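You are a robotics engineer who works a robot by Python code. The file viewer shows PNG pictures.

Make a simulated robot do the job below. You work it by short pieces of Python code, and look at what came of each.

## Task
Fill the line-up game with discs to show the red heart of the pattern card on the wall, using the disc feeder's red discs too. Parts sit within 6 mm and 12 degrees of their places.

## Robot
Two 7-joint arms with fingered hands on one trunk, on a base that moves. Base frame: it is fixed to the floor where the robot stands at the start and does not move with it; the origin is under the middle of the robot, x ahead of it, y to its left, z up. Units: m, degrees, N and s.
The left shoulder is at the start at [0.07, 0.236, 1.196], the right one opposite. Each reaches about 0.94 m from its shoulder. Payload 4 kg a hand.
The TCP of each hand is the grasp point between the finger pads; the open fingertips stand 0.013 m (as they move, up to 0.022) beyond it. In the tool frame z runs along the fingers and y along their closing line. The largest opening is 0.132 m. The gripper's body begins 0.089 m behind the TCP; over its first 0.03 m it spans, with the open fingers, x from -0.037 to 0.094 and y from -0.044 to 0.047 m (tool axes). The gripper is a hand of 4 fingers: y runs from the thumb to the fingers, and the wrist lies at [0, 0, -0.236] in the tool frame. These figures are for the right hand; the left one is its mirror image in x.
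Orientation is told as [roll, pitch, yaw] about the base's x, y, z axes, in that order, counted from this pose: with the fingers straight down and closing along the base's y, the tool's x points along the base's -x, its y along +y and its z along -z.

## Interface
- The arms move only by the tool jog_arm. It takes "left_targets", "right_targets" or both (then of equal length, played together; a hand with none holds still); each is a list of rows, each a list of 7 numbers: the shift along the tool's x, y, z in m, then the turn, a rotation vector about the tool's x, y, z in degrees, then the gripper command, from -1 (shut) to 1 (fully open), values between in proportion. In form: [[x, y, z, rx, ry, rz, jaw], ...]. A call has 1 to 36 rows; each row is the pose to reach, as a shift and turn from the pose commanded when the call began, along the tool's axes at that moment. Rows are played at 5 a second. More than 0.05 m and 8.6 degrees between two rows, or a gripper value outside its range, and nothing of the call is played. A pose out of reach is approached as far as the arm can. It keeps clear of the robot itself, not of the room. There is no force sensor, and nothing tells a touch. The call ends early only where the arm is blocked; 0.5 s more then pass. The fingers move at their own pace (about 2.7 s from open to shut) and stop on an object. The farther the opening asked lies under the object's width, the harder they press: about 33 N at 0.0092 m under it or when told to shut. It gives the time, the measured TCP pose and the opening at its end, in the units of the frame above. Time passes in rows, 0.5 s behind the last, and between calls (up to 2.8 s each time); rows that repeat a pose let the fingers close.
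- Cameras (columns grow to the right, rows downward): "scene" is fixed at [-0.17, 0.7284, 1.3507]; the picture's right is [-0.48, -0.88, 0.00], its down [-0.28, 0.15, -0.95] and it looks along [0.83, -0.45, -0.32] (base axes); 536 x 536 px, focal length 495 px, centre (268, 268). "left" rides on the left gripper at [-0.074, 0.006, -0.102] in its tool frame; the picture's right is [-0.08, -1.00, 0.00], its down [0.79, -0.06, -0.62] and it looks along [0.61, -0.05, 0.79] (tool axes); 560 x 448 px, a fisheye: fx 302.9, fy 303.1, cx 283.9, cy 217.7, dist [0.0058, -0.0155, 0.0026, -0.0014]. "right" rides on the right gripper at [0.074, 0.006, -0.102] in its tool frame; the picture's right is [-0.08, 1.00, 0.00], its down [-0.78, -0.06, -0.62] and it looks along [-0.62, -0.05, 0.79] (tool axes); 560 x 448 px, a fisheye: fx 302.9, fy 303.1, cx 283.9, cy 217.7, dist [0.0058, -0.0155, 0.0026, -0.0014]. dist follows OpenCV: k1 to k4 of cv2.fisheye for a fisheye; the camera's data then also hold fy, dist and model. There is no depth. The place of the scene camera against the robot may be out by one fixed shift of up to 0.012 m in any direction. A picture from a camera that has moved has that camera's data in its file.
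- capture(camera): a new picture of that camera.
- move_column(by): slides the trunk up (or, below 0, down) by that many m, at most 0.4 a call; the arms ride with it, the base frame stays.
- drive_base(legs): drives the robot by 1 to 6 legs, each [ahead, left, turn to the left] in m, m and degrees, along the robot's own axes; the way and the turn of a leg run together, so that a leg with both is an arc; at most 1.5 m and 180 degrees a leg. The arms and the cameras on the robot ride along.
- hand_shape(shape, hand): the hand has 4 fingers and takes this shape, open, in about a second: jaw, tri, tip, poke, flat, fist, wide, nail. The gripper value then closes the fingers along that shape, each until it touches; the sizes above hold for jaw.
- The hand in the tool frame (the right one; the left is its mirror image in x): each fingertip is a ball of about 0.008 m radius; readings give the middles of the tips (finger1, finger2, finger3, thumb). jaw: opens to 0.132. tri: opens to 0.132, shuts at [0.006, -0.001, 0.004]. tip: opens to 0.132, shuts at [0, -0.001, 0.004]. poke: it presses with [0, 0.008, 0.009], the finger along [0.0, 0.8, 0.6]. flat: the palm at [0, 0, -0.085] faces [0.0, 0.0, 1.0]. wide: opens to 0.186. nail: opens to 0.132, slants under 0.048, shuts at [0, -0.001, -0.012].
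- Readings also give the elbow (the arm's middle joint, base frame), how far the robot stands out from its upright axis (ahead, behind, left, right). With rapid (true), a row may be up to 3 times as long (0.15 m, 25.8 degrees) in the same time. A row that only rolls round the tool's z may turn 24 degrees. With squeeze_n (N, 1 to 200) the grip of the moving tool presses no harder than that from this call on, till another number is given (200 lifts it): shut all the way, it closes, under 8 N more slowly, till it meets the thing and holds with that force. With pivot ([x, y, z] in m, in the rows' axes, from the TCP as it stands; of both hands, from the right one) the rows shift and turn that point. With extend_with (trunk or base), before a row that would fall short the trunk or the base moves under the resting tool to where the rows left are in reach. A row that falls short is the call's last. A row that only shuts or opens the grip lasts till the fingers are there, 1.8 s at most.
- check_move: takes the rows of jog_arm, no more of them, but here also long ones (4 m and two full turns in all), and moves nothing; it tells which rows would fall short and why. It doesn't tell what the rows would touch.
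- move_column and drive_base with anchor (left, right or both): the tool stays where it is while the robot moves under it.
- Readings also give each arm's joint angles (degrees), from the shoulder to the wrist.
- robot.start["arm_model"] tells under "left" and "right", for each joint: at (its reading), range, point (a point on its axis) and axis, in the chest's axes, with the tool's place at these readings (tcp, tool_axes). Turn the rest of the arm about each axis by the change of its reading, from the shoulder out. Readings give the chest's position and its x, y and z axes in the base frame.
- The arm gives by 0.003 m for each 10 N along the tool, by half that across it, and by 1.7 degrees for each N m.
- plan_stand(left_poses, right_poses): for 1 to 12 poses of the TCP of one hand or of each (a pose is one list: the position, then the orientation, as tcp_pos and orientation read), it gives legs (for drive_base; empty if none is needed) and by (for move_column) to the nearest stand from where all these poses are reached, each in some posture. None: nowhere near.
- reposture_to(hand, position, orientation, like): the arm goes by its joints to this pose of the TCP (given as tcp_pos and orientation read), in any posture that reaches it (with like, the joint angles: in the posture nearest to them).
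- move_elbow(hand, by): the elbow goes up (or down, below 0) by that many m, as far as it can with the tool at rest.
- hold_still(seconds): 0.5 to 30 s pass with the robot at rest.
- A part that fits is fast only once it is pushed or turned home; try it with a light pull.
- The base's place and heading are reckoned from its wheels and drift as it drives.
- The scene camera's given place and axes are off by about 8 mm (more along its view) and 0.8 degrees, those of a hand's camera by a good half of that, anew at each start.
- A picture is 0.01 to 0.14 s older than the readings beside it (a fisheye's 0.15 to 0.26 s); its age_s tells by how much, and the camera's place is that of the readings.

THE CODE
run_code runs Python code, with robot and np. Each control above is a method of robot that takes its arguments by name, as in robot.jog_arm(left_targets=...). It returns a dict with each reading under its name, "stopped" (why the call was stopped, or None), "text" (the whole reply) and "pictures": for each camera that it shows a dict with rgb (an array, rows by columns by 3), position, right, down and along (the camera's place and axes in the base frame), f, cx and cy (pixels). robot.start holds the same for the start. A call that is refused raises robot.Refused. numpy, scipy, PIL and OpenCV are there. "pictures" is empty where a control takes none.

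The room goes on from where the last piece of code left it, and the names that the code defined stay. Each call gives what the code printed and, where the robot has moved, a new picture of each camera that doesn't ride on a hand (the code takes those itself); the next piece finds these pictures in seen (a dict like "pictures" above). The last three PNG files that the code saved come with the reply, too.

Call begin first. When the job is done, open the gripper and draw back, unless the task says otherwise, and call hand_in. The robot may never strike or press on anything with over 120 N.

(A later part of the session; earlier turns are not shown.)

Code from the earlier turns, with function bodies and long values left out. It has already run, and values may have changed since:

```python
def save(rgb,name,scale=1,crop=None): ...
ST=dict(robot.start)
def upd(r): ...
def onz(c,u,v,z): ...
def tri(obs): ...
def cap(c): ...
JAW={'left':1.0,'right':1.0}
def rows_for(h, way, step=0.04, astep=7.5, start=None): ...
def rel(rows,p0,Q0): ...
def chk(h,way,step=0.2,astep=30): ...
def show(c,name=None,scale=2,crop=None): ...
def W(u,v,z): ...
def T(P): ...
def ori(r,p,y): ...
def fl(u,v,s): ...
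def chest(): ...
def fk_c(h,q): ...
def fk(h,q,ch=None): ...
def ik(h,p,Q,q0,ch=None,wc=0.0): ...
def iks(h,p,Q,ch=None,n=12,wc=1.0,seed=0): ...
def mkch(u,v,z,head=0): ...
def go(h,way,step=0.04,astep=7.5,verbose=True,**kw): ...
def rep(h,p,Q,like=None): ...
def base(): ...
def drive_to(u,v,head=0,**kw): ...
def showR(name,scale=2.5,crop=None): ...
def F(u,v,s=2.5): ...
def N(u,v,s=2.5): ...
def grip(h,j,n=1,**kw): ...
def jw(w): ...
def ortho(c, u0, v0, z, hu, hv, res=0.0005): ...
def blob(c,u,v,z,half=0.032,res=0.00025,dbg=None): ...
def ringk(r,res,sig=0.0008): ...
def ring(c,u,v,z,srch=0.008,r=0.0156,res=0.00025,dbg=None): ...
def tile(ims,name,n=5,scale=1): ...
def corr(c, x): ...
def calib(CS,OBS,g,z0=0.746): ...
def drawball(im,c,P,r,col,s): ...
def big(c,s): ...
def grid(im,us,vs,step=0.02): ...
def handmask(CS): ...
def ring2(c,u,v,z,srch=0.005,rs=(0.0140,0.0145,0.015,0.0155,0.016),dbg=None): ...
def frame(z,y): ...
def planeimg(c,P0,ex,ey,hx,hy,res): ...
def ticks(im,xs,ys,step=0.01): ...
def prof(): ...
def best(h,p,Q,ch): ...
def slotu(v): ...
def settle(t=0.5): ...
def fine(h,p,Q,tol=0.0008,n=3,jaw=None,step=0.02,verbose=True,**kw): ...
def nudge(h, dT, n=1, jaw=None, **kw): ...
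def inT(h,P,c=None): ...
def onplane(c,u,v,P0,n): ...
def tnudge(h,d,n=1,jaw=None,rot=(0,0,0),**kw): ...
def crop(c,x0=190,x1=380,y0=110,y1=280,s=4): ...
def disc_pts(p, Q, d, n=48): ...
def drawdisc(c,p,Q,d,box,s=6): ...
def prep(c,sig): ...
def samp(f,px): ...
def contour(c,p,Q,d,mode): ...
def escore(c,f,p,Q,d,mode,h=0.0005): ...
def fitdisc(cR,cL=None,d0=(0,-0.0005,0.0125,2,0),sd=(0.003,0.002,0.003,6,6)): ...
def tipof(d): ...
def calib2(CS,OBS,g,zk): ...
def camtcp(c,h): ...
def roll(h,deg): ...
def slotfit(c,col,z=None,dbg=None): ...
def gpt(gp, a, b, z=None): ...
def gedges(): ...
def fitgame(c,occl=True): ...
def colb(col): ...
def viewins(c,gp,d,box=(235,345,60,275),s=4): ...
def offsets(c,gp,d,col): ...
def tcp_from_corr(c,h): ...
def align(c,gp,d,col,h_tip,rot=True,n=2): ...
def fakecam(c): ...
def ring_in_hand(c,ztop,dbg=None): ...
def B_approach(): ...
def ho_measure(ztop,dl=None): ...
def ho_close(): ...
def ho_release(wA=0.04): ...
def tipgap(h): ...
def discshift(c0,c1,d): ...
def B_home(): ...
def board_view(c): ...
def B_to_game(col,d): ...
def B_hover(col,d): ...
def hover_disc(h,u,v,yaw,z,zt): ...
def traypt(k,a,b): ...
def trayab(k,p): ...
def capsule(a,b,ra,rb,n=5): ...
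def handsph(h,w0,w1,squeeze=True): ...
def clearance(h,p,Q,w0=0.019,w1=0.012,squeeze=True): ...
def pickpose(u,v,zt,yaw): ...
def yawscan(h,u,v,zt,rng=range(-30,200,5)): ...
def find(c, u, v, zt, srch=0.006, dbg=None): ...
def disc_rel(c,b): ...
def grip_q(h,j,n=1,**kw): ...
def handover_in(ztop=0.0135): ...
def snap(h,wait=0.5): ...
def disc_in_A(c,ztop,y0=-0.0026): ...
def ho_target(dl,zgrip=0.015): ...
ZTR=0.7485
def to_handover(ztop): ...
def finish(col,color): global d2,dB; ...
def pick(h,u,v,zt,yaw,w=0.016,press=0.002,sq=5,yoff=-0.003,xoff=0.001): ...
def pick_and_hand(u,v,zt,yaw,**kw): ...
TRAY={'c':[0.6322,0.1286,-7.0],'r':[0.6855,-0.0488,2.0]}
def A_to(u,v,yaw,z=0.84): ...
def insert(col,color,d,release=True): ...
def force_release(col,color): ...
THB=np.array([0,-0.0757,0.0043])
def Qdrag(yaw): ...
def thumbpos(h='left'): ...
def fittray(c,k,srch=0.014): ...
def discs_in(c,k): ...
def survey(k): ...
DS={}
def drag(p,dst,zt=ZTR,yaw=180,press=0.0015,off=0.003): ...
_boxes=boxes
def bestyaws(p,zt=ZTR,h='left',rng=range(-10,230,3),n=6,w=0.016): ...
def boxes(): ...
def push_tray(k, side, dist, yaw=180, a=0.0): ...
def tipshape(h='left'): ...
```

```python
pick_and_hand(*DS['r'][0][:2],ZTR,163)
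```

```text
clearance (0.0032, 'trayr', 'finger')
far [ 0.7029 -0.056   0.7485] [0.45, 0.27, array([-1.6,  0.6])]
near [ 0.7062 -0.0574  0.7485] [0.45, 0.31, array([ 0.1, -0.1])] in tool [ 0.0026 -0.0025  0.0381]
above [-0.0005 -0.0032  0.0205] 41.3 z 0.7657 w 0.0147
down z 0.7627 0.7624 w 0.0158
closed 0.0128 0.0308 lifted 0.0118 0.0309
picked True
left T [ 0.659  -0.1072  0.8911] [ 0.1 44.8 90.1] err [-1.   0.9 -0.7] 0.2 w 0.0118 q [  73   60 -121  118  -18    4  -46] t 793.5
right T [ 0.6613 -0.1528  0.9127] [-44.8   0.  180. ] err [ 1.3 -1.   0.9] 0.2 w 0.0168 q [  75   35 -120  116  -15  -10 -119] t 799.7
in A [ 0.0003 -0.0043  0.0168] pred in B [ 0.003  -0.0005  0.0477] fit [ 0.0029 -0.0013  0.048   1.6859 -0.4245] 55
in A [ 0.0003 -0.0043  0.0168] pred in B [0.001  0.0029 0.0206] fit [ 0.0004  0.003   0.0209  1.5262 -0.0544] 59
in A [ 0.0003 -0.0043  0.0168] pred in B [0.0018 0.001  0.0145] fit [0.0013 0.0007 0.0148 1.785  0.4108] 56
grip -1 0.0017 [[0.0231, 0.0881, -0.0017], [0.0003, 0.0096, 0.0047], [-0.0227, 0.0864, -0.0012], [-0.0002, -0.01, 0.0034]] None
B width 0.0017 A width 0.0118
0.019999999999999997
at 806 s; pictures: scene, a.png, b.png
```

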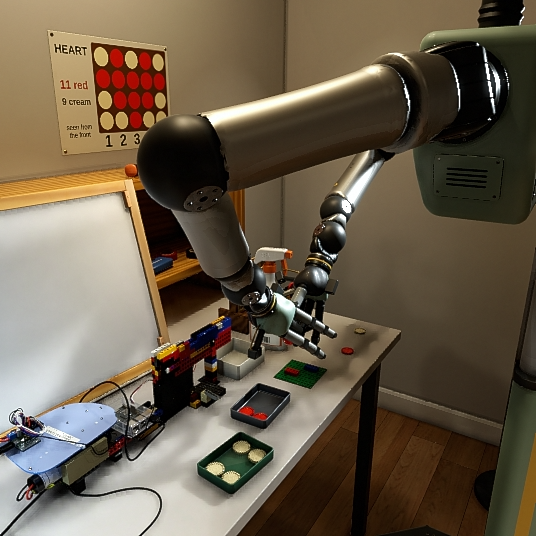

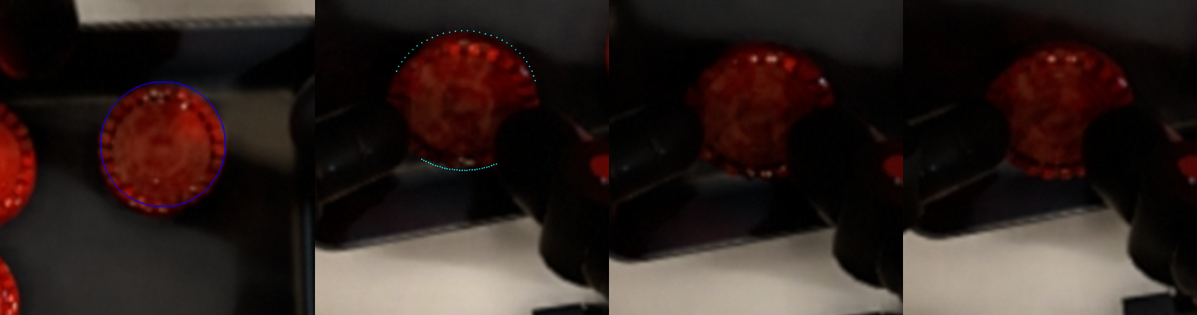

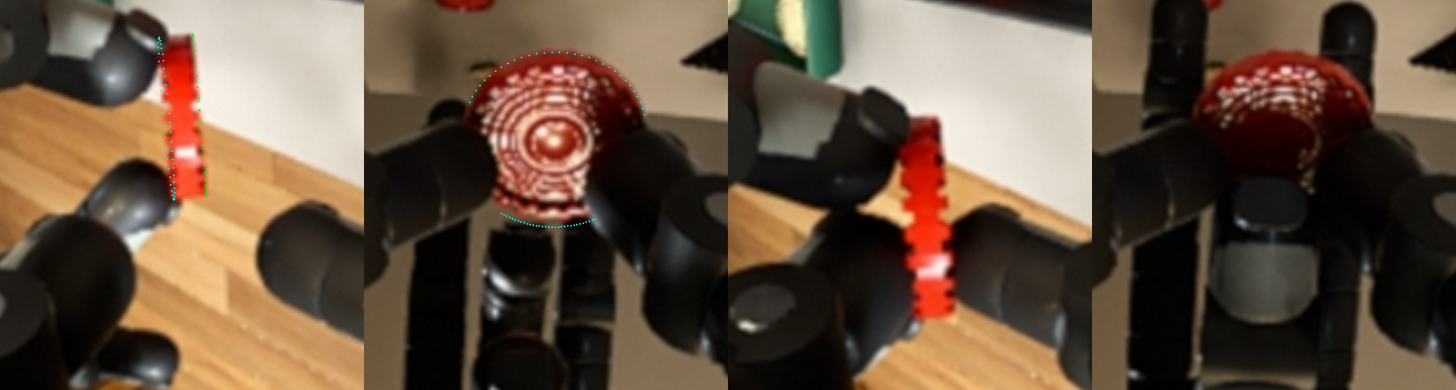

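```python
if finish(3,'r'):
    go('left',[(W(0.655,-0.06,0.88),ori(0,0,90),jw(0.044)),(W(0.67,0.05,0.85),ori(0,0,30))])
    p=DS['r'][1];drag(p,traypt('r',0.016,-0.002),yaw=12,press=0.0006)
    c=snap('left');save(crop(c,300,560,60,320,3),'a.png')
```

```text
grip -0.394 0.0395 [[-0.0231, 0.1011, -0.0113], [-0.0002, 0.0281, 0.0055], [0.023, 0.1017, -0.0124], [-0.0004, -0.0297, 0.0042]] None
held [ 0.0024  0.001   0.0137  2.4464 -0.2614] 72 [0.0002 0.0001] 0.0015
refit [0.0019 0.0005 0.0137 6.0255 0.8146] 49 tip [ 0.0019 -0.0012  0.0296]
right T [ 0.9499 -0.4252  0.9676] [  0.   -0.1 -91.1] err [-0.3 -2.5 -4.1] 0.3 w 0.0025 q [  95   20 -119   61  -68   17  134] t 819.8
hover [ 0.9509 -0.4224 -0.9549] [-2.  -1.  12.2] [-6.  -0.9]
above [1.4 1.  6.1] [ 0.  -0.4]
above [-1.3  1.2  3.1] [-0.  -0.3]
above [ 0.2 -0.5  3.3] [-0.  -0.3]
tip in [-0.7  0.  -5. ] (0.91, 0.0, 0.0)
in [  0.8   0.2 -11. ] [-0.1 -0.3] shift (0.85, 0.0, 0.0)
{1: ['c'], 2: ['c', 'r'], 3: ['r', 'r', 'r'], 4: ['c', 'r'], 5: ['c']}
left T [0.671  0.0507 0.8512] [ 0.1  0.2 29.8] err [1.  0.7 1.2] 0.3 w 0.0433 q [  83   52 -123  117  -56  -21  -88] t 838.0
drag [ 0.7022 -0.0122  0.7584] [ 0.702  -0.0456  0.758 ] [-0.0006, -0.0754, 0.0031]
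at 847 s; pictures: scene, b.png, c.png, a.png
```

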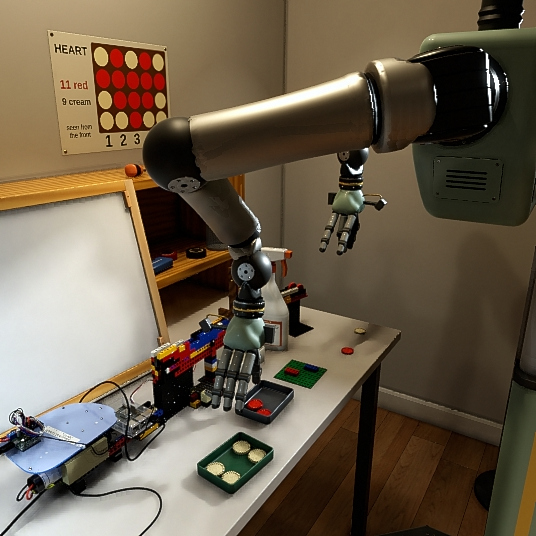

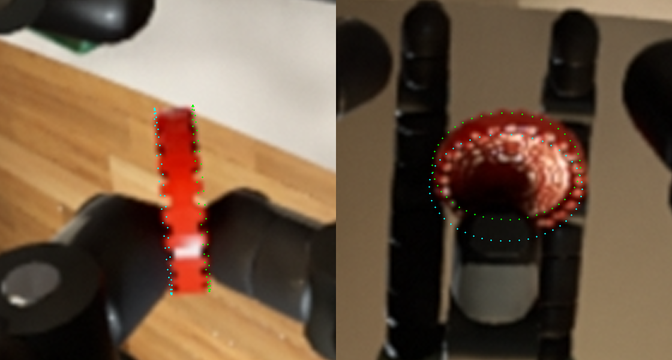

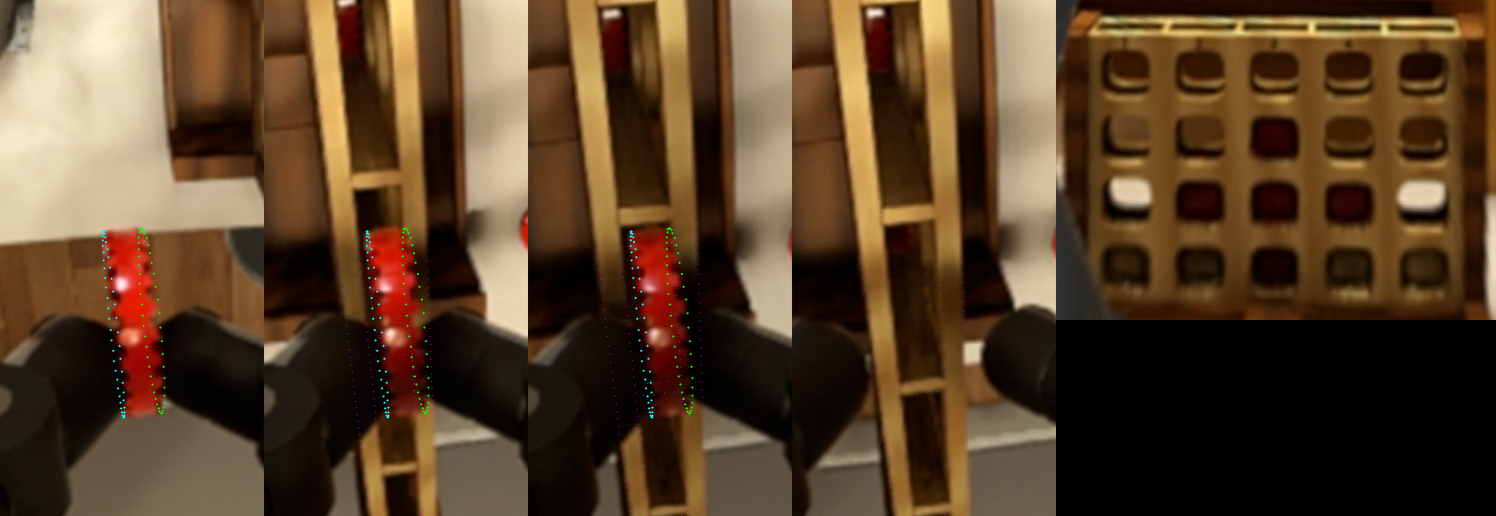

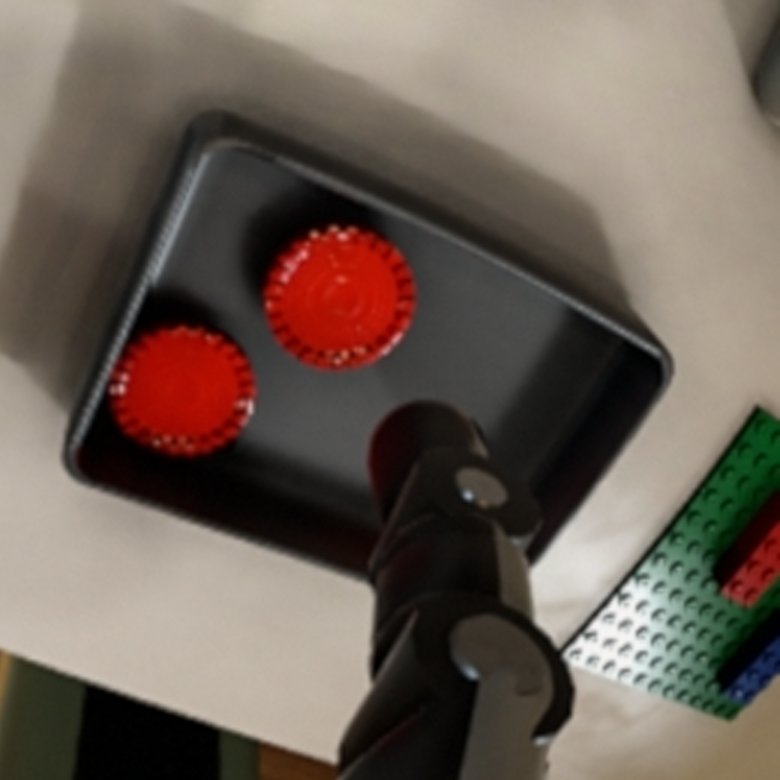

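```python
def remeasure(k,c,shift=(0,0)):
    TRAY[k][0]+=shift[0];TRAY[k][1]+=shift[1];im=fittray(c,k);DS[k]=discs_in(c,k)
    for p in DS[k]: print(p,np.round(trayab(k,p)*1000,1))
    return im
im1=remeasure('r',c,(0,-0.012))
p=DS['r'][-1];print(trayab('r',p))
drag(p,p[:2]+[0.001,-0.036],yaw=12,press=0.0006)
c=snap('left');im2=remeasure('r',c,(0,-0.012));tile([im1,im2],'a.png',2)
```

```text
tray r [ 0.6903 -0.052   1.5902] 0.65
[ 0.6998 -0.0403  0.7485] [ 9.9 11.5]
[ 0.6657 -0.0195  0.7485] [-23.7  33.2]
[-0.0237  0.0332]
drag [ 0.6653 -0.023   0.7583] [ 0.665  -0.06    0.7581] [0.0001, -0.0765, 0.004]
tray r [ 0.6853 -0.0645  2.3614] 0.91
[ 0.6657 -0.0547  0.7485] [-19.3  10.6]
[ 0.6996 -0.0522  0.7485] [14.8 11.6]
at 855 s; pictures: scene, a.png
```

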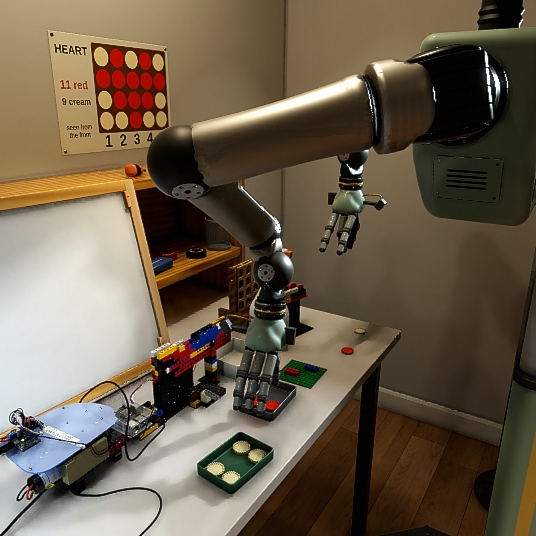

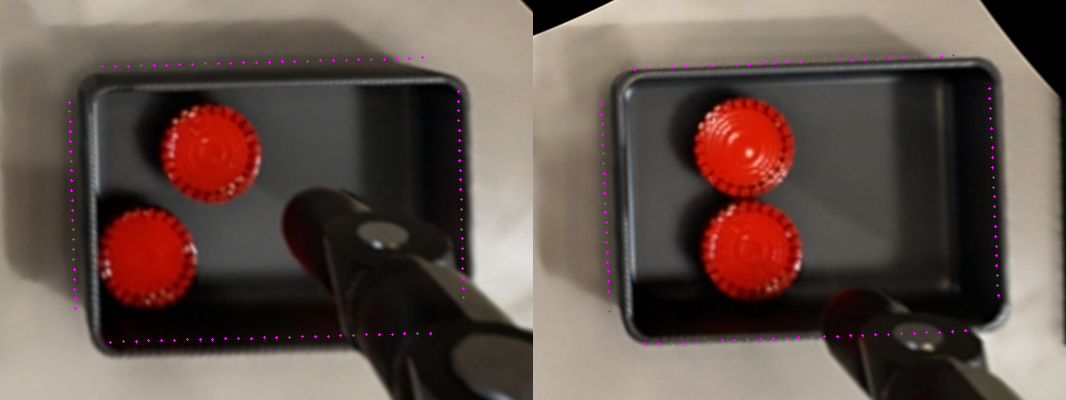

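```python
TRAY['r']=[0.6855,-0.068,2.3]
go('left',[(W(0.66,-0.02,0.87),ori(0,0,45)),(W(0.67,-0.10,0.87),ori(0,0,150))],verbose=False)
push_tray('r',-1,0.022)
im1=survey('r');im2=survey('c')
p=DS['c'][0];e=traypt('c',0,0.035)-traypt('c',0,0)
drag(p,p[:2]+e,yaw=173,press=0.0006)
TRAY['c'][1]+=0.01;im3=survey('c');tile([im1,im2,im3],'a.png',3)
```

```text
tray r [ 0.6844 -0.0452  2.0905] 0.93
0 [ 0.6656 -0.0309  0.7485] [-18.2  15. ]
1 [ 0.6995 -0.0288  0.7485] [15.7 15.9]
tray c [ 0.6347  0.1278 -7.0517] 0.8
0 [0.6119 0.0932 0.7485] [-18.4 -37.1]
1 [0.6489 0.089  0.7485] [ 18.8 -36.7]
2 [0.6196 0.1655 0.7485] [-19.7  35.6]
3 [0.6558 0.1613 0.7485] [16.8 35.9]
drag [0.6113 0.095  0.7584] [0.6162 0.1306 0.7584] [0.0001, -0.0753, 0.0038]
tray c [ 0.6348  0.1338 -6.9316] 0.77
0 [0.6488 0.095  0.7485] [ 18.5 -36.8]
1 [0.615  0.1292 0.7485] [-19.2  -6.9]
2 [0.6556 0.1667 0.7485] [16.6 35.2]
3 [0.6197 0.1715 0.7485] [-19.6  35.6]
at 882 s; pictures: scene, a.png
```

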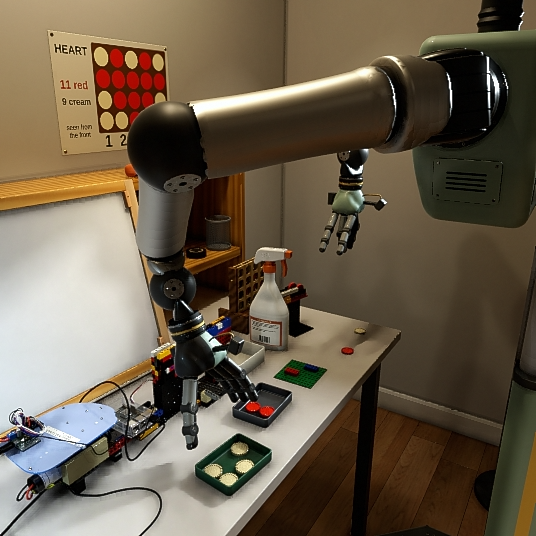

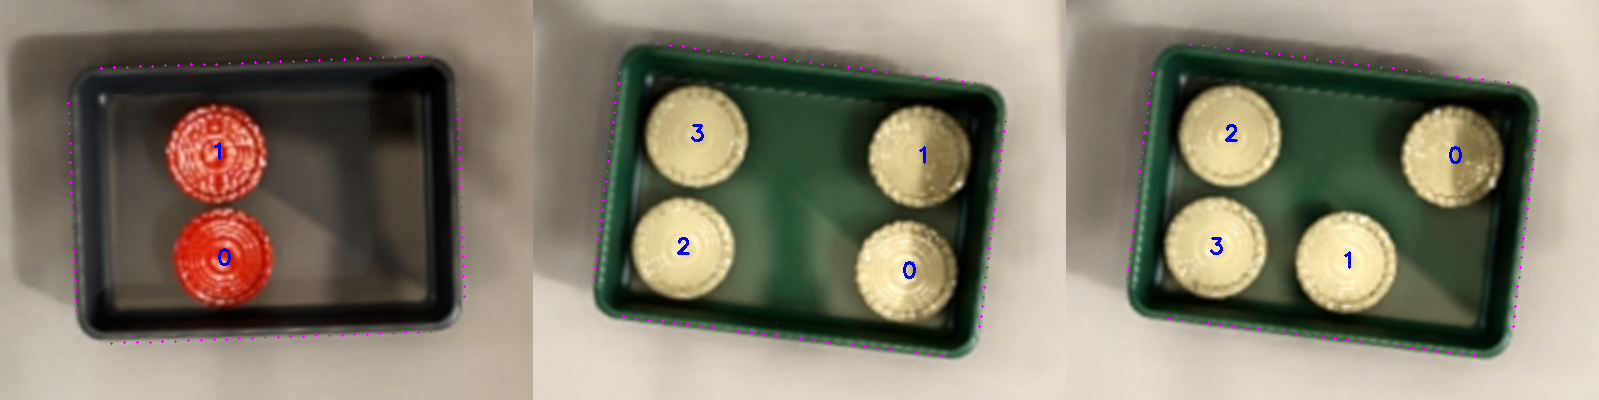

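```python
p=DS['c'][0];drag(p,p[:2]+e,yaw=173,press=0.0006)
TRAY['c'][1]+=0.007;im3=survey('c');save(im3,'a.png',0.8)
for k in 'cr':
    for p in DS[k][:2]: print(k,np.round(trayab(k,p)*1000),bestyaws(p,n=8))
```

```text
drag [0.6504 0.0985 0.7583] [0.6544 0.1329 0.7572] [-0.0004, -0.0761, 0.0046]
tray c [ 0.6347  0.1387 -7.4876] 0.81
0 [0.6517 0.1299 0.7485] [18.  -6.6]
1 [0.6154 0.1349 0.7485] [-18.7  -6.3]
2 [0.6196 0.1772 0.7485] [-20.   36.1]
3 [0.6558 0.1733 0.7485] [16.4 37. ]
c [18. -7.] [(179, 0.0077, 'trayr', 'idle'), (182, 0.0076, 'trayc', 'finger'), (161, 0.0074, 'trayc', 'thumb'), (-7, 0.0073, 'trayc', 'idle'), (176, 0.0072, 'trayr', 'idle'), (164, 0.0071, 'trayr', 'idle'), (-10, 0.0068, 'trayc', 'idle'), (167, 0.0068, 'trayr', 'idle')]
c [-19.  -6.] [(167, 0.0088, 'trayc', 'finger'), (170, 0.0087, 'trayc', 'finger'), (173, 0.0087, 'trayc', 'finger'), (176, 0.0087, 'trayc', 'finger'), (179, 0.0082, 'trayc', 'thumb'), (-1, 0.0077, 'trayc', 'idle'), (-7, 0.0076, 'trayc', 'idle'), (164, 0.0074, 'trayc', 'finger')]
r [-18.  15.] [(-4, 0.0029, 'trayr', 'finger'), (8, 0.0029, 'trayr', 'finger'), (20, 0.0029, 'trayc', 'idle'), (164, 0.0029, 'trayr', 'idle'), (167, 0.0029, 'trayr', 'idle'), (-7, 0.0028, 'trayc', 'idle'), (-1, 0.0028, 'trayr', 'finger'), (2, 0.0028, 'trayr', 'finger')]
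r [16. 16.] [(26, 0.0041, 'trayr', 'finger'), (23, 0.0037, 'trayr', 'finger'), (20, 0.0033, 'trayr', 'finger'), (32, 0.0033, 'trayc', 'idle'), (17, 0.0029, 'trayr', 'finger'), (29, 0.0028, 'trayc', 'idle'), (35, 0.0028, 'trayr', 'thumb'), (-10, 0.0026, 'trayr', 'finger')]
at 893 s; pictures: scene, a.png
```

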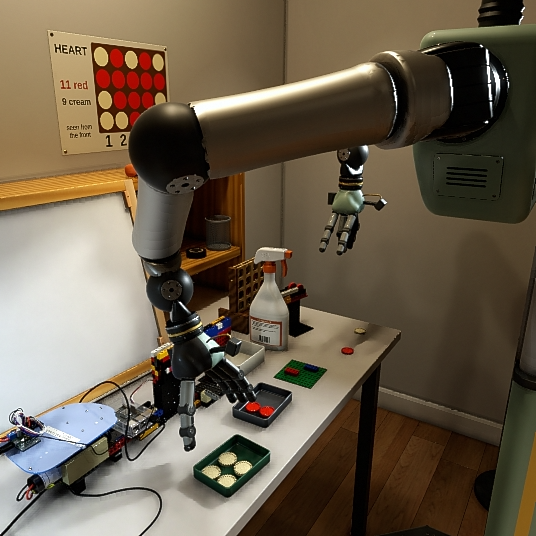

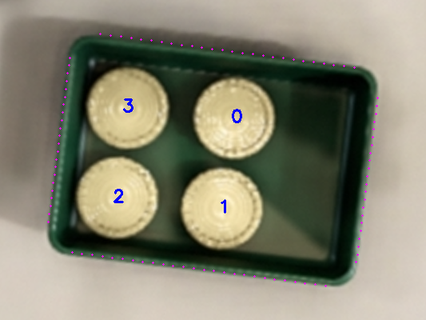

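```python
tipshape()
pick_and_hand(*DS['c'][1][:2],ZTR,172)
```

```text
clearance (0.0087, 'trayc', 'finger')
far [0.6161 0.1341 0.7485] [0.45, 0.23, array([-0. ,  0.2])]
near [0.6162 0.134  0.7485] [0.44, 0.29, array([ 0.3, -0. ])] in tool [-0.0009 -0.0026  0.036 ]
above [ 0.0005 -0.0045  0.0212] 18.2 z 0.7664 w 0.0161
down z 0.7623 0.7635 w 0.0166
closed 0.0112 0.0316 lifted 0.0108 0.0316
picked True
left T [ 0.6576 -0.1081  0.8903] [-0.3 44.6 89.6] err [-2.4  0.1 -1.5] 0.5 w 0.0105 q [  70   61 -117  118  -20    3  -47] t 915.3
right T [ 0.6622 -0.1528  0.9086] [-45.2  -0.4 180. ] err [ 2.2 -1.  -3.2] 0.4 w 0.0181 q [  74   35 -119  115  -15   -9 -119] t 920.9
in A [-0.0015 -0.0031  0.0168] pred in B [-0.0023 -0.0012  0.0469] fit [-0.0022 -0.0024  0.0469  1.9789 -0.182 ] 43
in A [-0.0015 -0.0031  0.0168] pred in B [0.0028 0.0065 0.0219] fit [ 0.0029  0.0057  0.0219  2.3675 -2.882 ] 49
Traceback (most recent call last):
  File "code96", line 3, in <module>
    pick_and_hand(*DS['c'][1][:2],ZTR,172)
    ~~~~~~~~~~~~~^^^^^^^^^^^^^^^^^^^^^^^^^
  File "code71", line 27, in pick_and_hand
    im1,im3=handover_in();im4=ho_close();print(tipgap('right'))
            ~~~~~~~~~~~^^
  File "code65", line 26, in handover_in
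    _,d,im2=ho_measure(ztop,dl);assert np.abs(d[:3]-tg-[0,0,0.008]).max()<0.004
                                       ^^^^^^^^^^^^^^^^^^^^^^^^^^^^^^^^^^^^^^^^
AssertionError
at 923 s; pictures: scene, a.png
```

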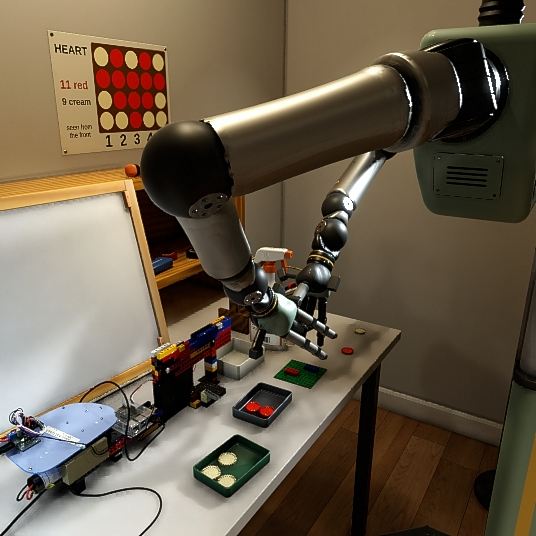

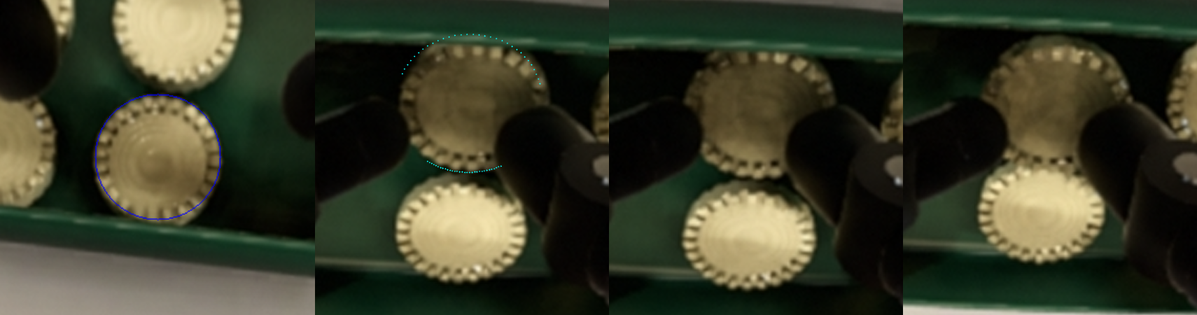

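```python
def ho_servo(dl,ztop=0.0135):
    tg=ho_target(dl)
    for back,tol in((0.012,0.0018),(0.0,0.0009)):
        for i in range(5):
            _,d,im=ho_measure(ztop,dl);e=d[:3]-tg-[0,0,back]
            if np.abs(e).max()<tol: break
            assert np.abs(e[:2]).max()<0.007
            if i and np.abs(e).max()<0.004: e=e*0.7
            tnudge('right',e,n=max(1,int(np.linalg.norm(e)/0.006)))
    assert np.abs(e).max()<0.002
    return im
def handover_in(ztop=0.0135):
    to_handover(ztop);assert 0.0265<tipgap('left')<0.045
    B_approach()
    dl,d,im1=ho_measure(ztop)
    assert np.abs(d[:3]-[0,0,0.045]).max()<0.009
    return im1,ho_servo(dl,ztop)
print(tipgap('left'))
im3=ho_servo(np.array([-0.0015,-0.0031,0.0168]))
im4=ho_close();print(tipgap('right'));tile([im3,im4],'b.png',2,0.65)
```

```text
0.0316
in A [-0.0015 -0.0031  0.0168] pred in B [0.0027 0.0065 0.0219] fit [ 0.003   0.0056  0.022   2.2554 -2.3978] 48
in A [-0.0015 -0.0031  0.0168] pred in B [0.0016 0.0014 0.0277] fit [0.0019 0.0007 0.0277 1.26   0.0104] 45
in A [-0.0015 -0.0031  0.0168] pred in B [0.0017 0.0015 0.0276] fit [0.0019 0.0006 0.0277 1.7364 0.3198] 45
in A [-0.0015 -0.0031  0.0168] pred in B [0.0011 0.0038 0.0151] fit [ 0.0011  0.0023  0.0148  1.1265 -1.1214] 49
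grip -1 0.0035 [[0.0235, 0.0955, -0.0063], [-0.0009, 0.0094, 0.0049], [-0.0228, 0.0969, -0.0079], [0.0002, -0.0099, 0.0033]] None
B width 0.0038 A width 0.0104
0.0193
at 928 s; pictures: scene, b.png
```

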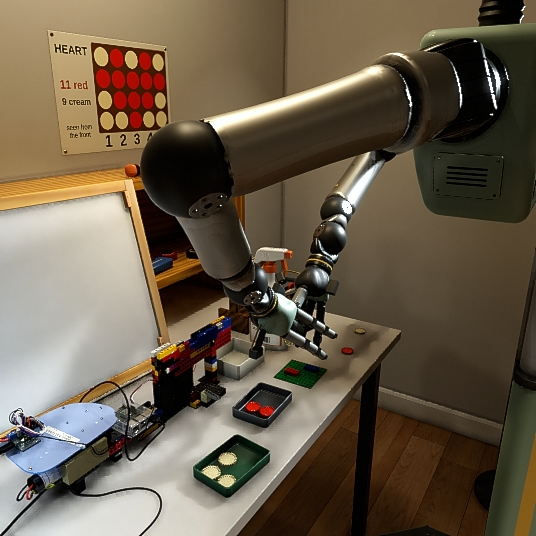

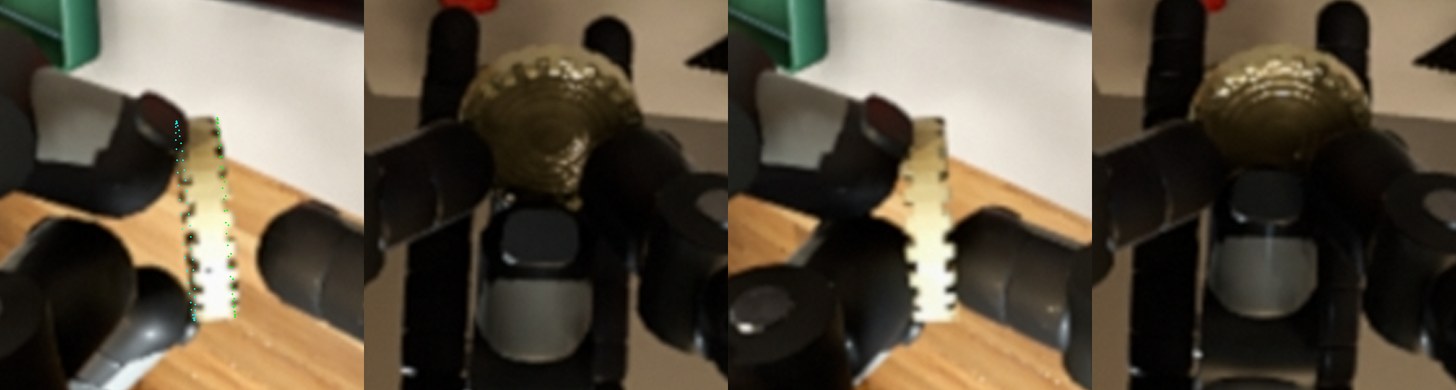

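```python
finish(5,'c')
```

```text
grip -0.394 0.04 [[-0.023, 0.1016, -0.013], [0.0002, 0.0279, 0.0044], [0.0227, 0.1015, -0.012], [-0.0001, -0.0296, 0.0036]] None
held [0.0021 0.0015 0.0135 1.4518 0.3518] 63 [0.0007 0.0006] 0.004
refit [0.0018 0.001  0.0134 4.0207 0.1046] 48 tip [ 0.0018 -0.0001  0.0293]
right T [ 0.9496 -0.4967  0.9703] [  0.    0.2 -90.9] err [ 0.6 -0.7 -1.2] 0.1 w 0.0023 q [  95   26 -122   60  -66   19  127] t 942.4
hover [ 0.9512 -0.4223 -1.0388] [ 1.6  1.4 15.2] [-4.  0.]
above [0.8 0.4 5.2] [ 0.2 -0.1]
above [ 0.  -1.3  1.8] [ 0.1 -0. ]
above [-1.4 -0.6  2.4] [ 0.1 -0.1]
above [0.  0.  2.8] [0.2 0.1]
tip in [ 0.  -0.7 -2.5] (0.97, 0.0, 0.0)
in [  0.2  -0.1 -12.2] [0.1 0. ] shift (0.91, 0.0, 0.0)
{1: ['c'], 2: ['c', 'r'], 3: ['r', 'r', 'r'], 4: ['c', 'r'], 5: ['c', 'c']}
at 959 s; pictures: scene, b.png, c.png
```

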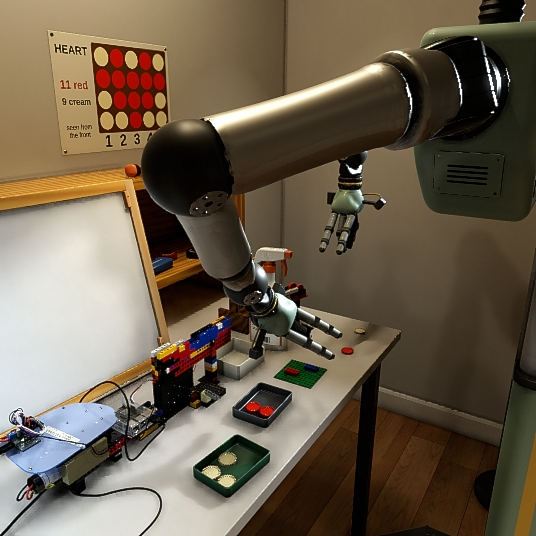

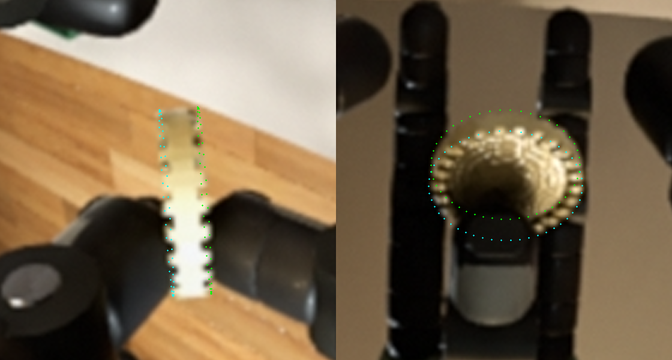

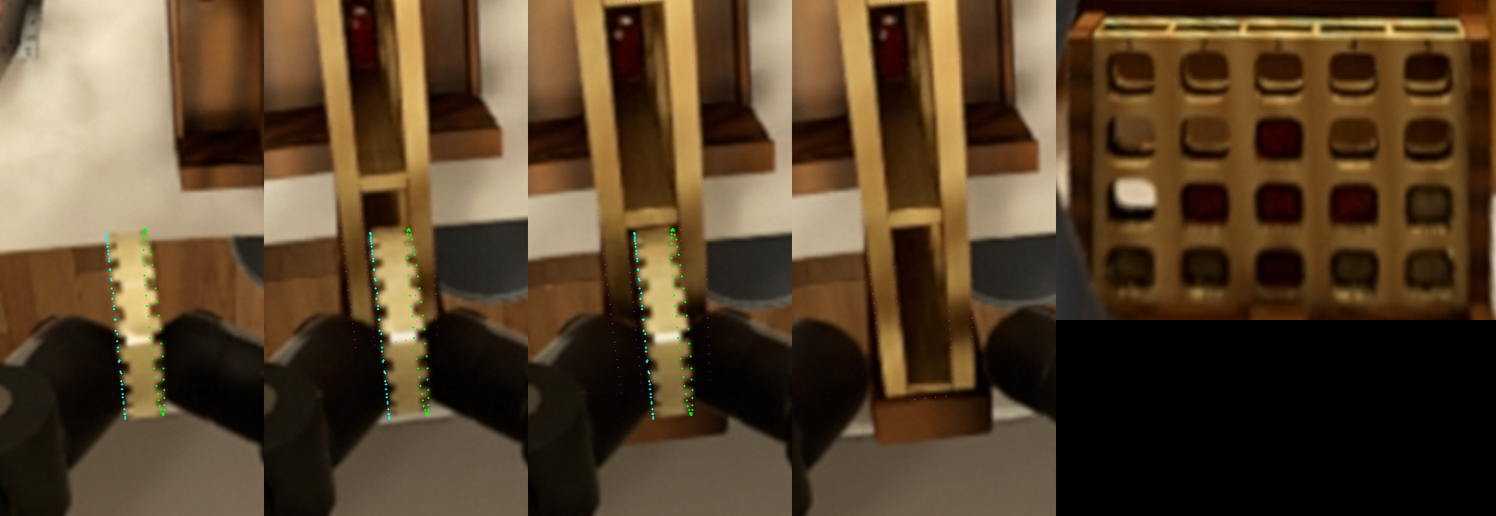

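```python
pick_and_hand(*DS['c'][0][:2],ZTR,178)
```

```text
clearance (0.0075, 'trayr', 'idle')
far [0.6521 0.13   0.7485] [0.48, 0.15, array([0.2, 0.1])]
near [0.6526 0.129  0.7485] [0.48, 0.25, array([0.1, 0.4])] in tool [-0.0006 -0.0029  0.0354]
above [ 0.0005 -0.0022  0.0212] 25.0 z 0.7665 w 0.0159
down z 0.762 0.7625 w 0.0162
closed 0.0096 0.032 lifted 0.012 0.0295
picked True
left T [ 0.6583 -0.1076  0.8898] [-0.1 45.1 89.5] err [-1.7  0.6 -2. ] 0.4 w 0.0119 q [  71   60 -119  117  -18    4  -47] t 981.1
right T [ 0.6608 -0.1518  0.9144] [-45.    0.  179.7] err [ 0.8 -0.   2.6] 0.3 w 0.0175 q [  75   35 -119  116  -16  -10 -119] t 987.2
in A [-0.001  -0.0066  0.0168] pred in B [0.0042 0.0045 0.0486] fit [ 0.0043  0.0039  0.0488  3.1008 -0.0955] 46
in A [-0.001  -0.0066  0.0168] pred in B [0.0042 0.0044 0.0486] fit [ 0.0042  0.0038  0.0488  3.1    -0.3346] 47
in A [-0.001  -0.0066  0.0168] pred in B [0.0026 0.0028 0.0265] fit [0.003  0.0012 0.0269 1.1688 0.1901] 45
in A [-0.001  -0.0066  0.0168] pred in B [0.0026 0.0028 0.0266] fit [ 0.0031  0.0016  0.0268  0.3911 -0.3733] 44
in A [-0.001  -0.0066  0.0168] pred in B [0.0033 0.0034 0.0152] fit [0.0031 0.0021 0.0147 1.4513 0.1532] 49
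grip -1 0.003 [[0.0229, 0.0901, -0.0015], [-0.0002, 0.009, 0.0053], [-0.0231, 0.0911, -0.0017], [-0.0002, -0.0105, 0.0035]] None
B width 0.003 A width 0.012
0.0195
at 994 s; pictures: scene, a.png, b.png
```

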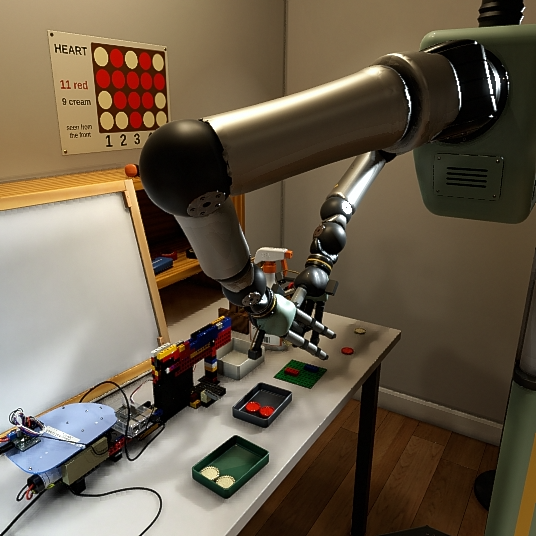

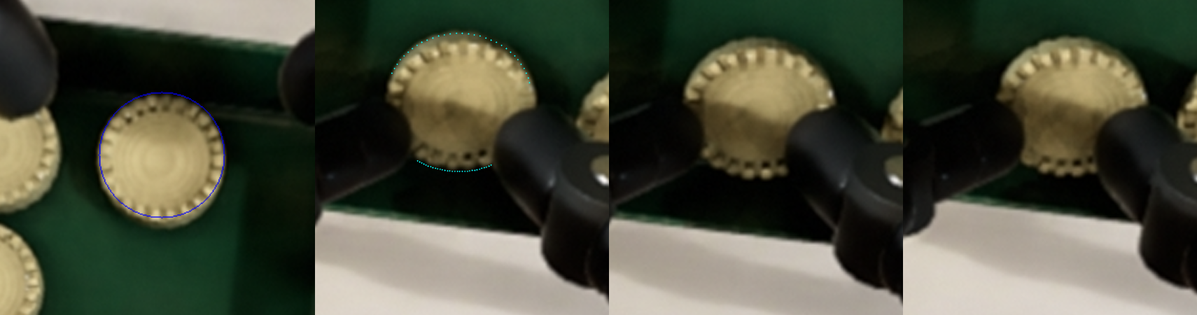

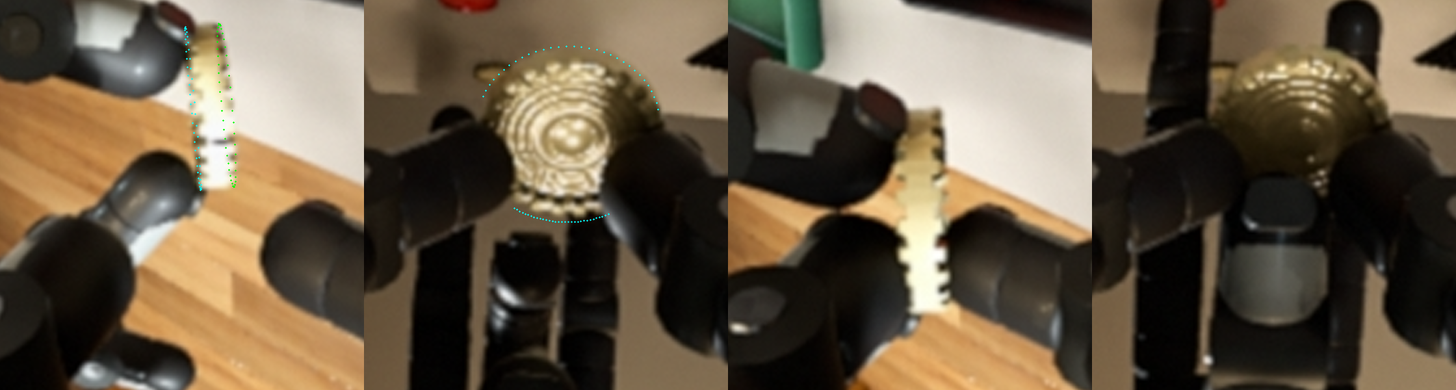

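```python
if finish(1,'c'):
    im1=survey('c');im2=survey('r');tile([im1,im2],'a.png',2,0.8)
    for p in DS['r']: print(np.round(trayab('r',p)*1000),bestyaws(p,n=8))
```

```text
grip -0.394 0.041 [[-0.0225, 0.1021, -0.0114], [-0.0004, 0.028, 0.0054], [0.0227, 0.102, -0.0119], [0.0001, -0.0302, 0.0027]] None
held [ 0.0031  0.0004  0.0141  3.2519 -0.9773] 66 [0.0004 0.0001] 0.0027
refit [ 0.0029 -0.      0.0137  4.6818 -0.4887] 51 tip [ 0.0029 -0.0013  0.0296]
right T [ 0.9517 -0.3538  0.9742] [  0.1  -0.2 -91.3] err [ 0.  -4.8  2.1] 0.1 w 0.0026 q [  95   12 -119   58  -68   18  139] t 1007.4
hover [ 0.9514 -0.4242 -0.9663] [-1.1 -0.7 18.3] [-4.6  0.2]
above [ 0.2 -0.1  3.9] [-0.   0.2]
tip in [ 0.  -0.7 -4.5] (0.97, 0.0, 0.0)
in [  0.3   1.  -10.6] [-0.2  0.3] shift (0.94, 0.0, 0.0)
{1: ['c', 'c'], 2: ['c', 'r'], 3: ['r', 'r', 'r'], 4: ['c', 'r'], 5: ['c', 'c']}
tray c [ 0.6357  0.1401 -7.039 ] 0.81
0 [0.6203 0.1792 0.7485] [-20.1  36.9]
1 [0.6565 0.1749 0.7485] [16.3 37. ]
tray r [ 0.6828 -0.0447  2.0451] 0.94
0 [ 0.6636 -0.0304  0.7485] [-18.6  14.9]
1 [ 0.698  -0.0283  0.7485] [15.8 15.8]
[-19.  15.] [(20, 0.0032, 'trayr', 'finger'), (-7, 0.003, 'trayc', 'idle'), (-4, 0.003, 'trayr', 'finger'), (17, 0.003, 'trayc', 'idle'), (164, 0.003, 'trayr', 'idle'), (167, 0.003, 'trayr', 'idle'), (-10, 0.0029, 'trayc', 'idle'), (-1, 0.0029, 'trayr', 'finger')]
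[16. 16.] [(23, 0.0038, 'trayr', 'finger'), (32, 0.0035, 'trayr', 'thumb'), (20, 0.0034, 'trayr', 'finger'), (26, 0.0032, 'trayc', 'idle'), (29, 0.0031, 'trayc', 'idle'), (17, 0.003, 'trayr', 'finger'), (-10, 0.0027, 'trayr', 'finger'), (14, 0.0027, 'trayr', 'finger')]
at 1029 s; pictures: scene, b.png, c.png, a.png
```

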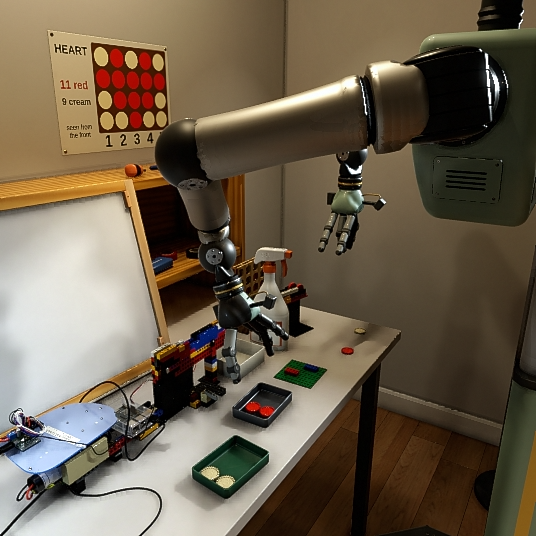

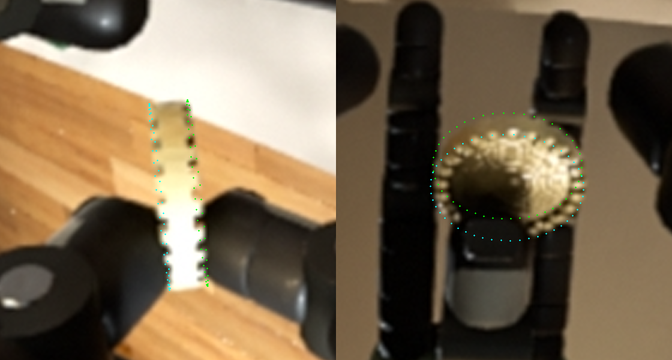

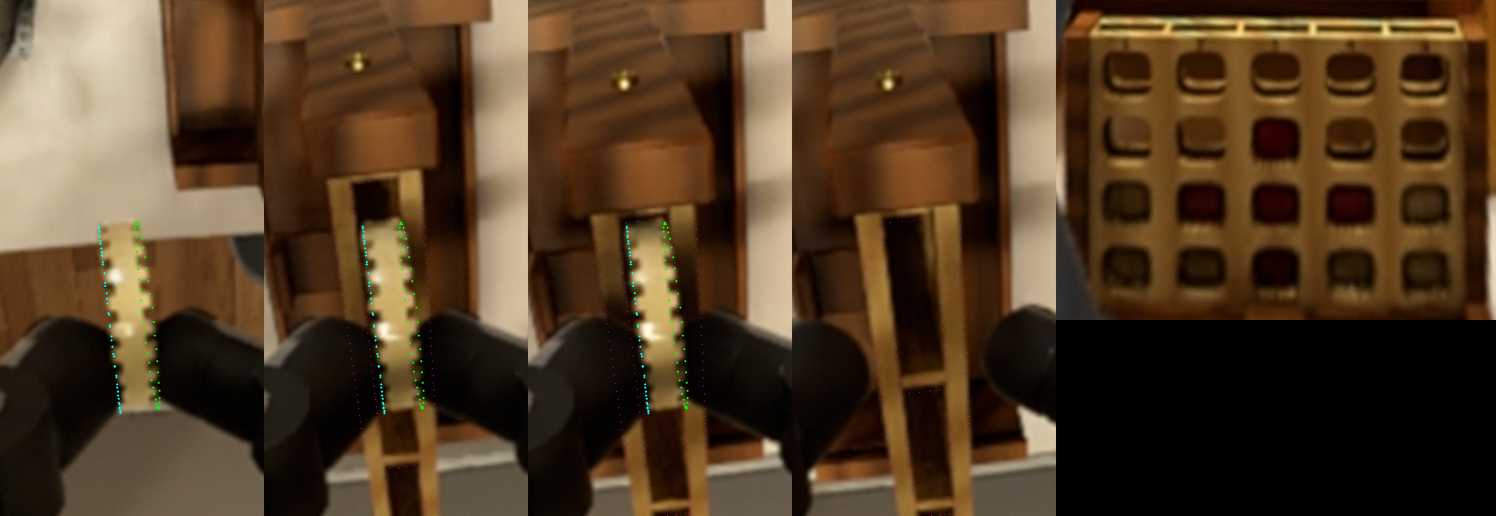

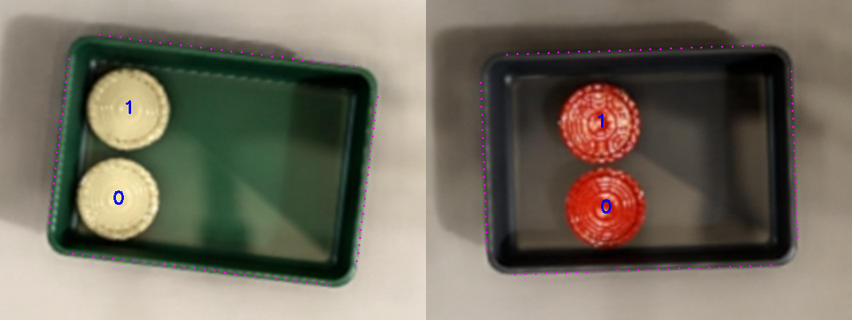

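```python
pick_and_hand(*DS['r'][0][:2],ZTR,165)
```

```text
clearance (0.003, 'trayr', 'idle')
far [ 0.6652 -0.0307  0.7485] [0.43, 0.27, array([-1.4,  0.3])]
near [ 0.6658 -0.0303  0.7485] [0.39, 0.27, array([ 0.6, -0.2])] in tool [-0.002  -0.004   0.0341]
above [ 0.0035 -0.004   0.023 ] 26.0 z 0.7683 w 0.0158
down z 0.7636 0.7627 w 0.0172
closed 0.0104 0.0321 lifted 0.0094 0.0308
picked True
left T [ 0.6618 -0.1085  0.8927] [-0.1 45.2 89.9] err [ 1.8 -0.3  0.9] 0.2 w 0.0095 q [  72   61 -119  118  -18    4  -46] t 1047.5
right T [ 0.6625 -0.1525  0.9129] [-44.9  -0.1 179.5] err [ 2.5 -0.7  1.1] 0.5 w 0.018 q [  75   35 -119  116  -16  -10 -118] t 1053.6
in A [ 0.0018 -0.0063  0.0168] pred in B [0.0016 0.001  0.0433] fit [ 0.0021  0.0013  0.0437  0.3696 -0.1457] 57
in A [ 0.0018 -0.0063  0.0168] pred in B [0.0017 0.001  0.0434] fit [ 0.0022  0.0013  0.0439  0.1674 -0.1103] 57
in A [ 0.0018 -0.0063  0.0168] pred in B [0.002  0.0004 0.0256] fit [ 0.0024  0.0011  0.0261  1.4797 -0.4313] 59
in A [ 0.0018 -0.0063  0.0168] pred in B [0.0019 0.0003 0.0257] fit [0.0025 0.0011 0.0263 0.7609 0.0045] 58
in A [ 0.0018 -0.0063  0.0168] pred in B [ 0.0035 -0.0001  0.0138] fit [0.004  0.0012 0.0143 0.4023 0.0676] 60
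grip -1 0.0036 [[0.0231, 0.0911, -0.0017], [0.0001, 0.0077, 0.0044], [-0.0234, 0.0901, -0.0017], [0.0002, -0.0122, 0.0021]] None
B width 0.0036 A width 0.01
0.0199
at 1060 s; pictures: scene, a.png, b.png
```

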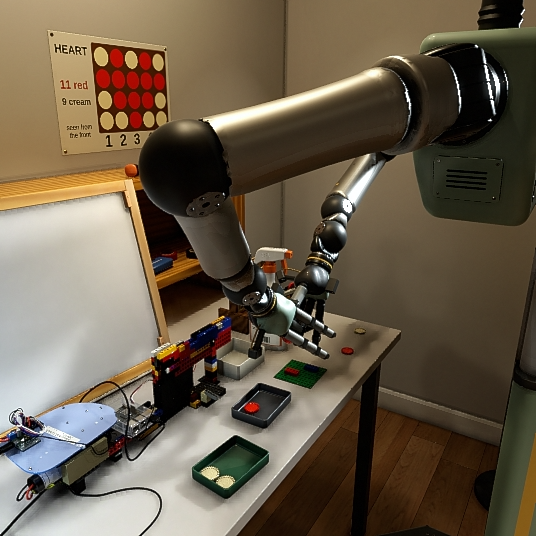

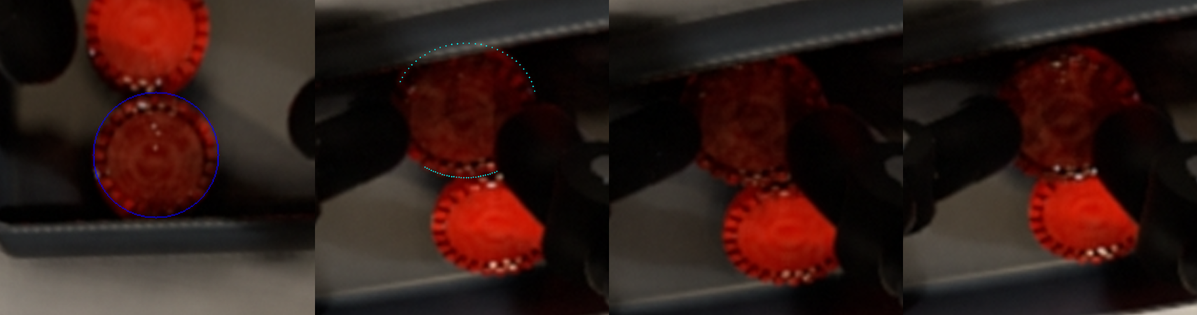

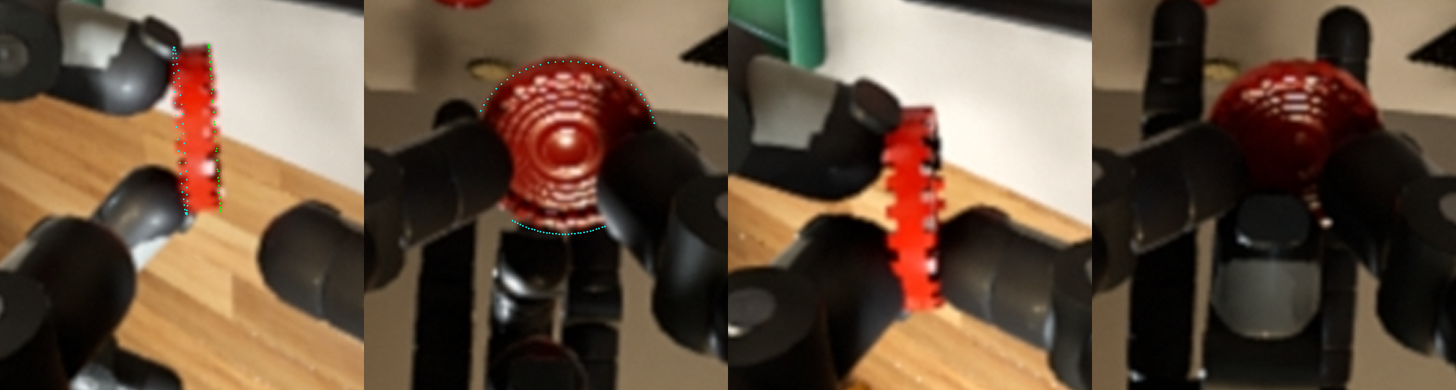

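```python
if finish(1,'r'):
    save(survey('r'),'a.png',0.7)
    for p in DS['r']: print(np.round(trayab('r',p)*1000),bestyaws(p,n=8))
```

```text
grip -0.394 0.042 [[-0.0228, 0.0993, -0.0086], [0.0, 0.028, 0.0053], [0.0223, 0.102, -0.0124], [0.0002, -0.0303, 0.004]] None
held [ 0.0027 -0.0011  0.0151  3.0307  0.2846] 76 [-0.0006 -0.0007] 0.0036
refit [ 0.0026 -0.0011  0.016   5.6038 -1.5605] 55 tip [ 0.0026 -0.0026  0.0319]
right T [ 0.9535 -0.3452  0.9723] [  0.3  -0.1 -90.6] err [ 1.9  3.8 -0.8] 0.0 w 0.0031 q [  95   11 -118   57  -68   18  139] t 1074.1
hover [ 0.9513 -0.4236 -0.9012] [-1.5  6.7 14.8] [-5.4  1.9]
above [-0.1  0.5  1.2] [-0.1 -0.4]
tip in [-0.4  0.  -3.6] (0.78, 0.5, 0.5)
in [ -0.2  -1.6 -11.2] [-0.  -0.3] shift (0.45, 0.5, 1.5)
NOT RELEASED
{1: ['c', 'c'], 2: ['c', 'r'], 3: ['r', 'r', 'r'], 4: ['c', 'r'], 5: ['c', 'c']}
at 1080 s; pictures: scene, b.png, c.png
```

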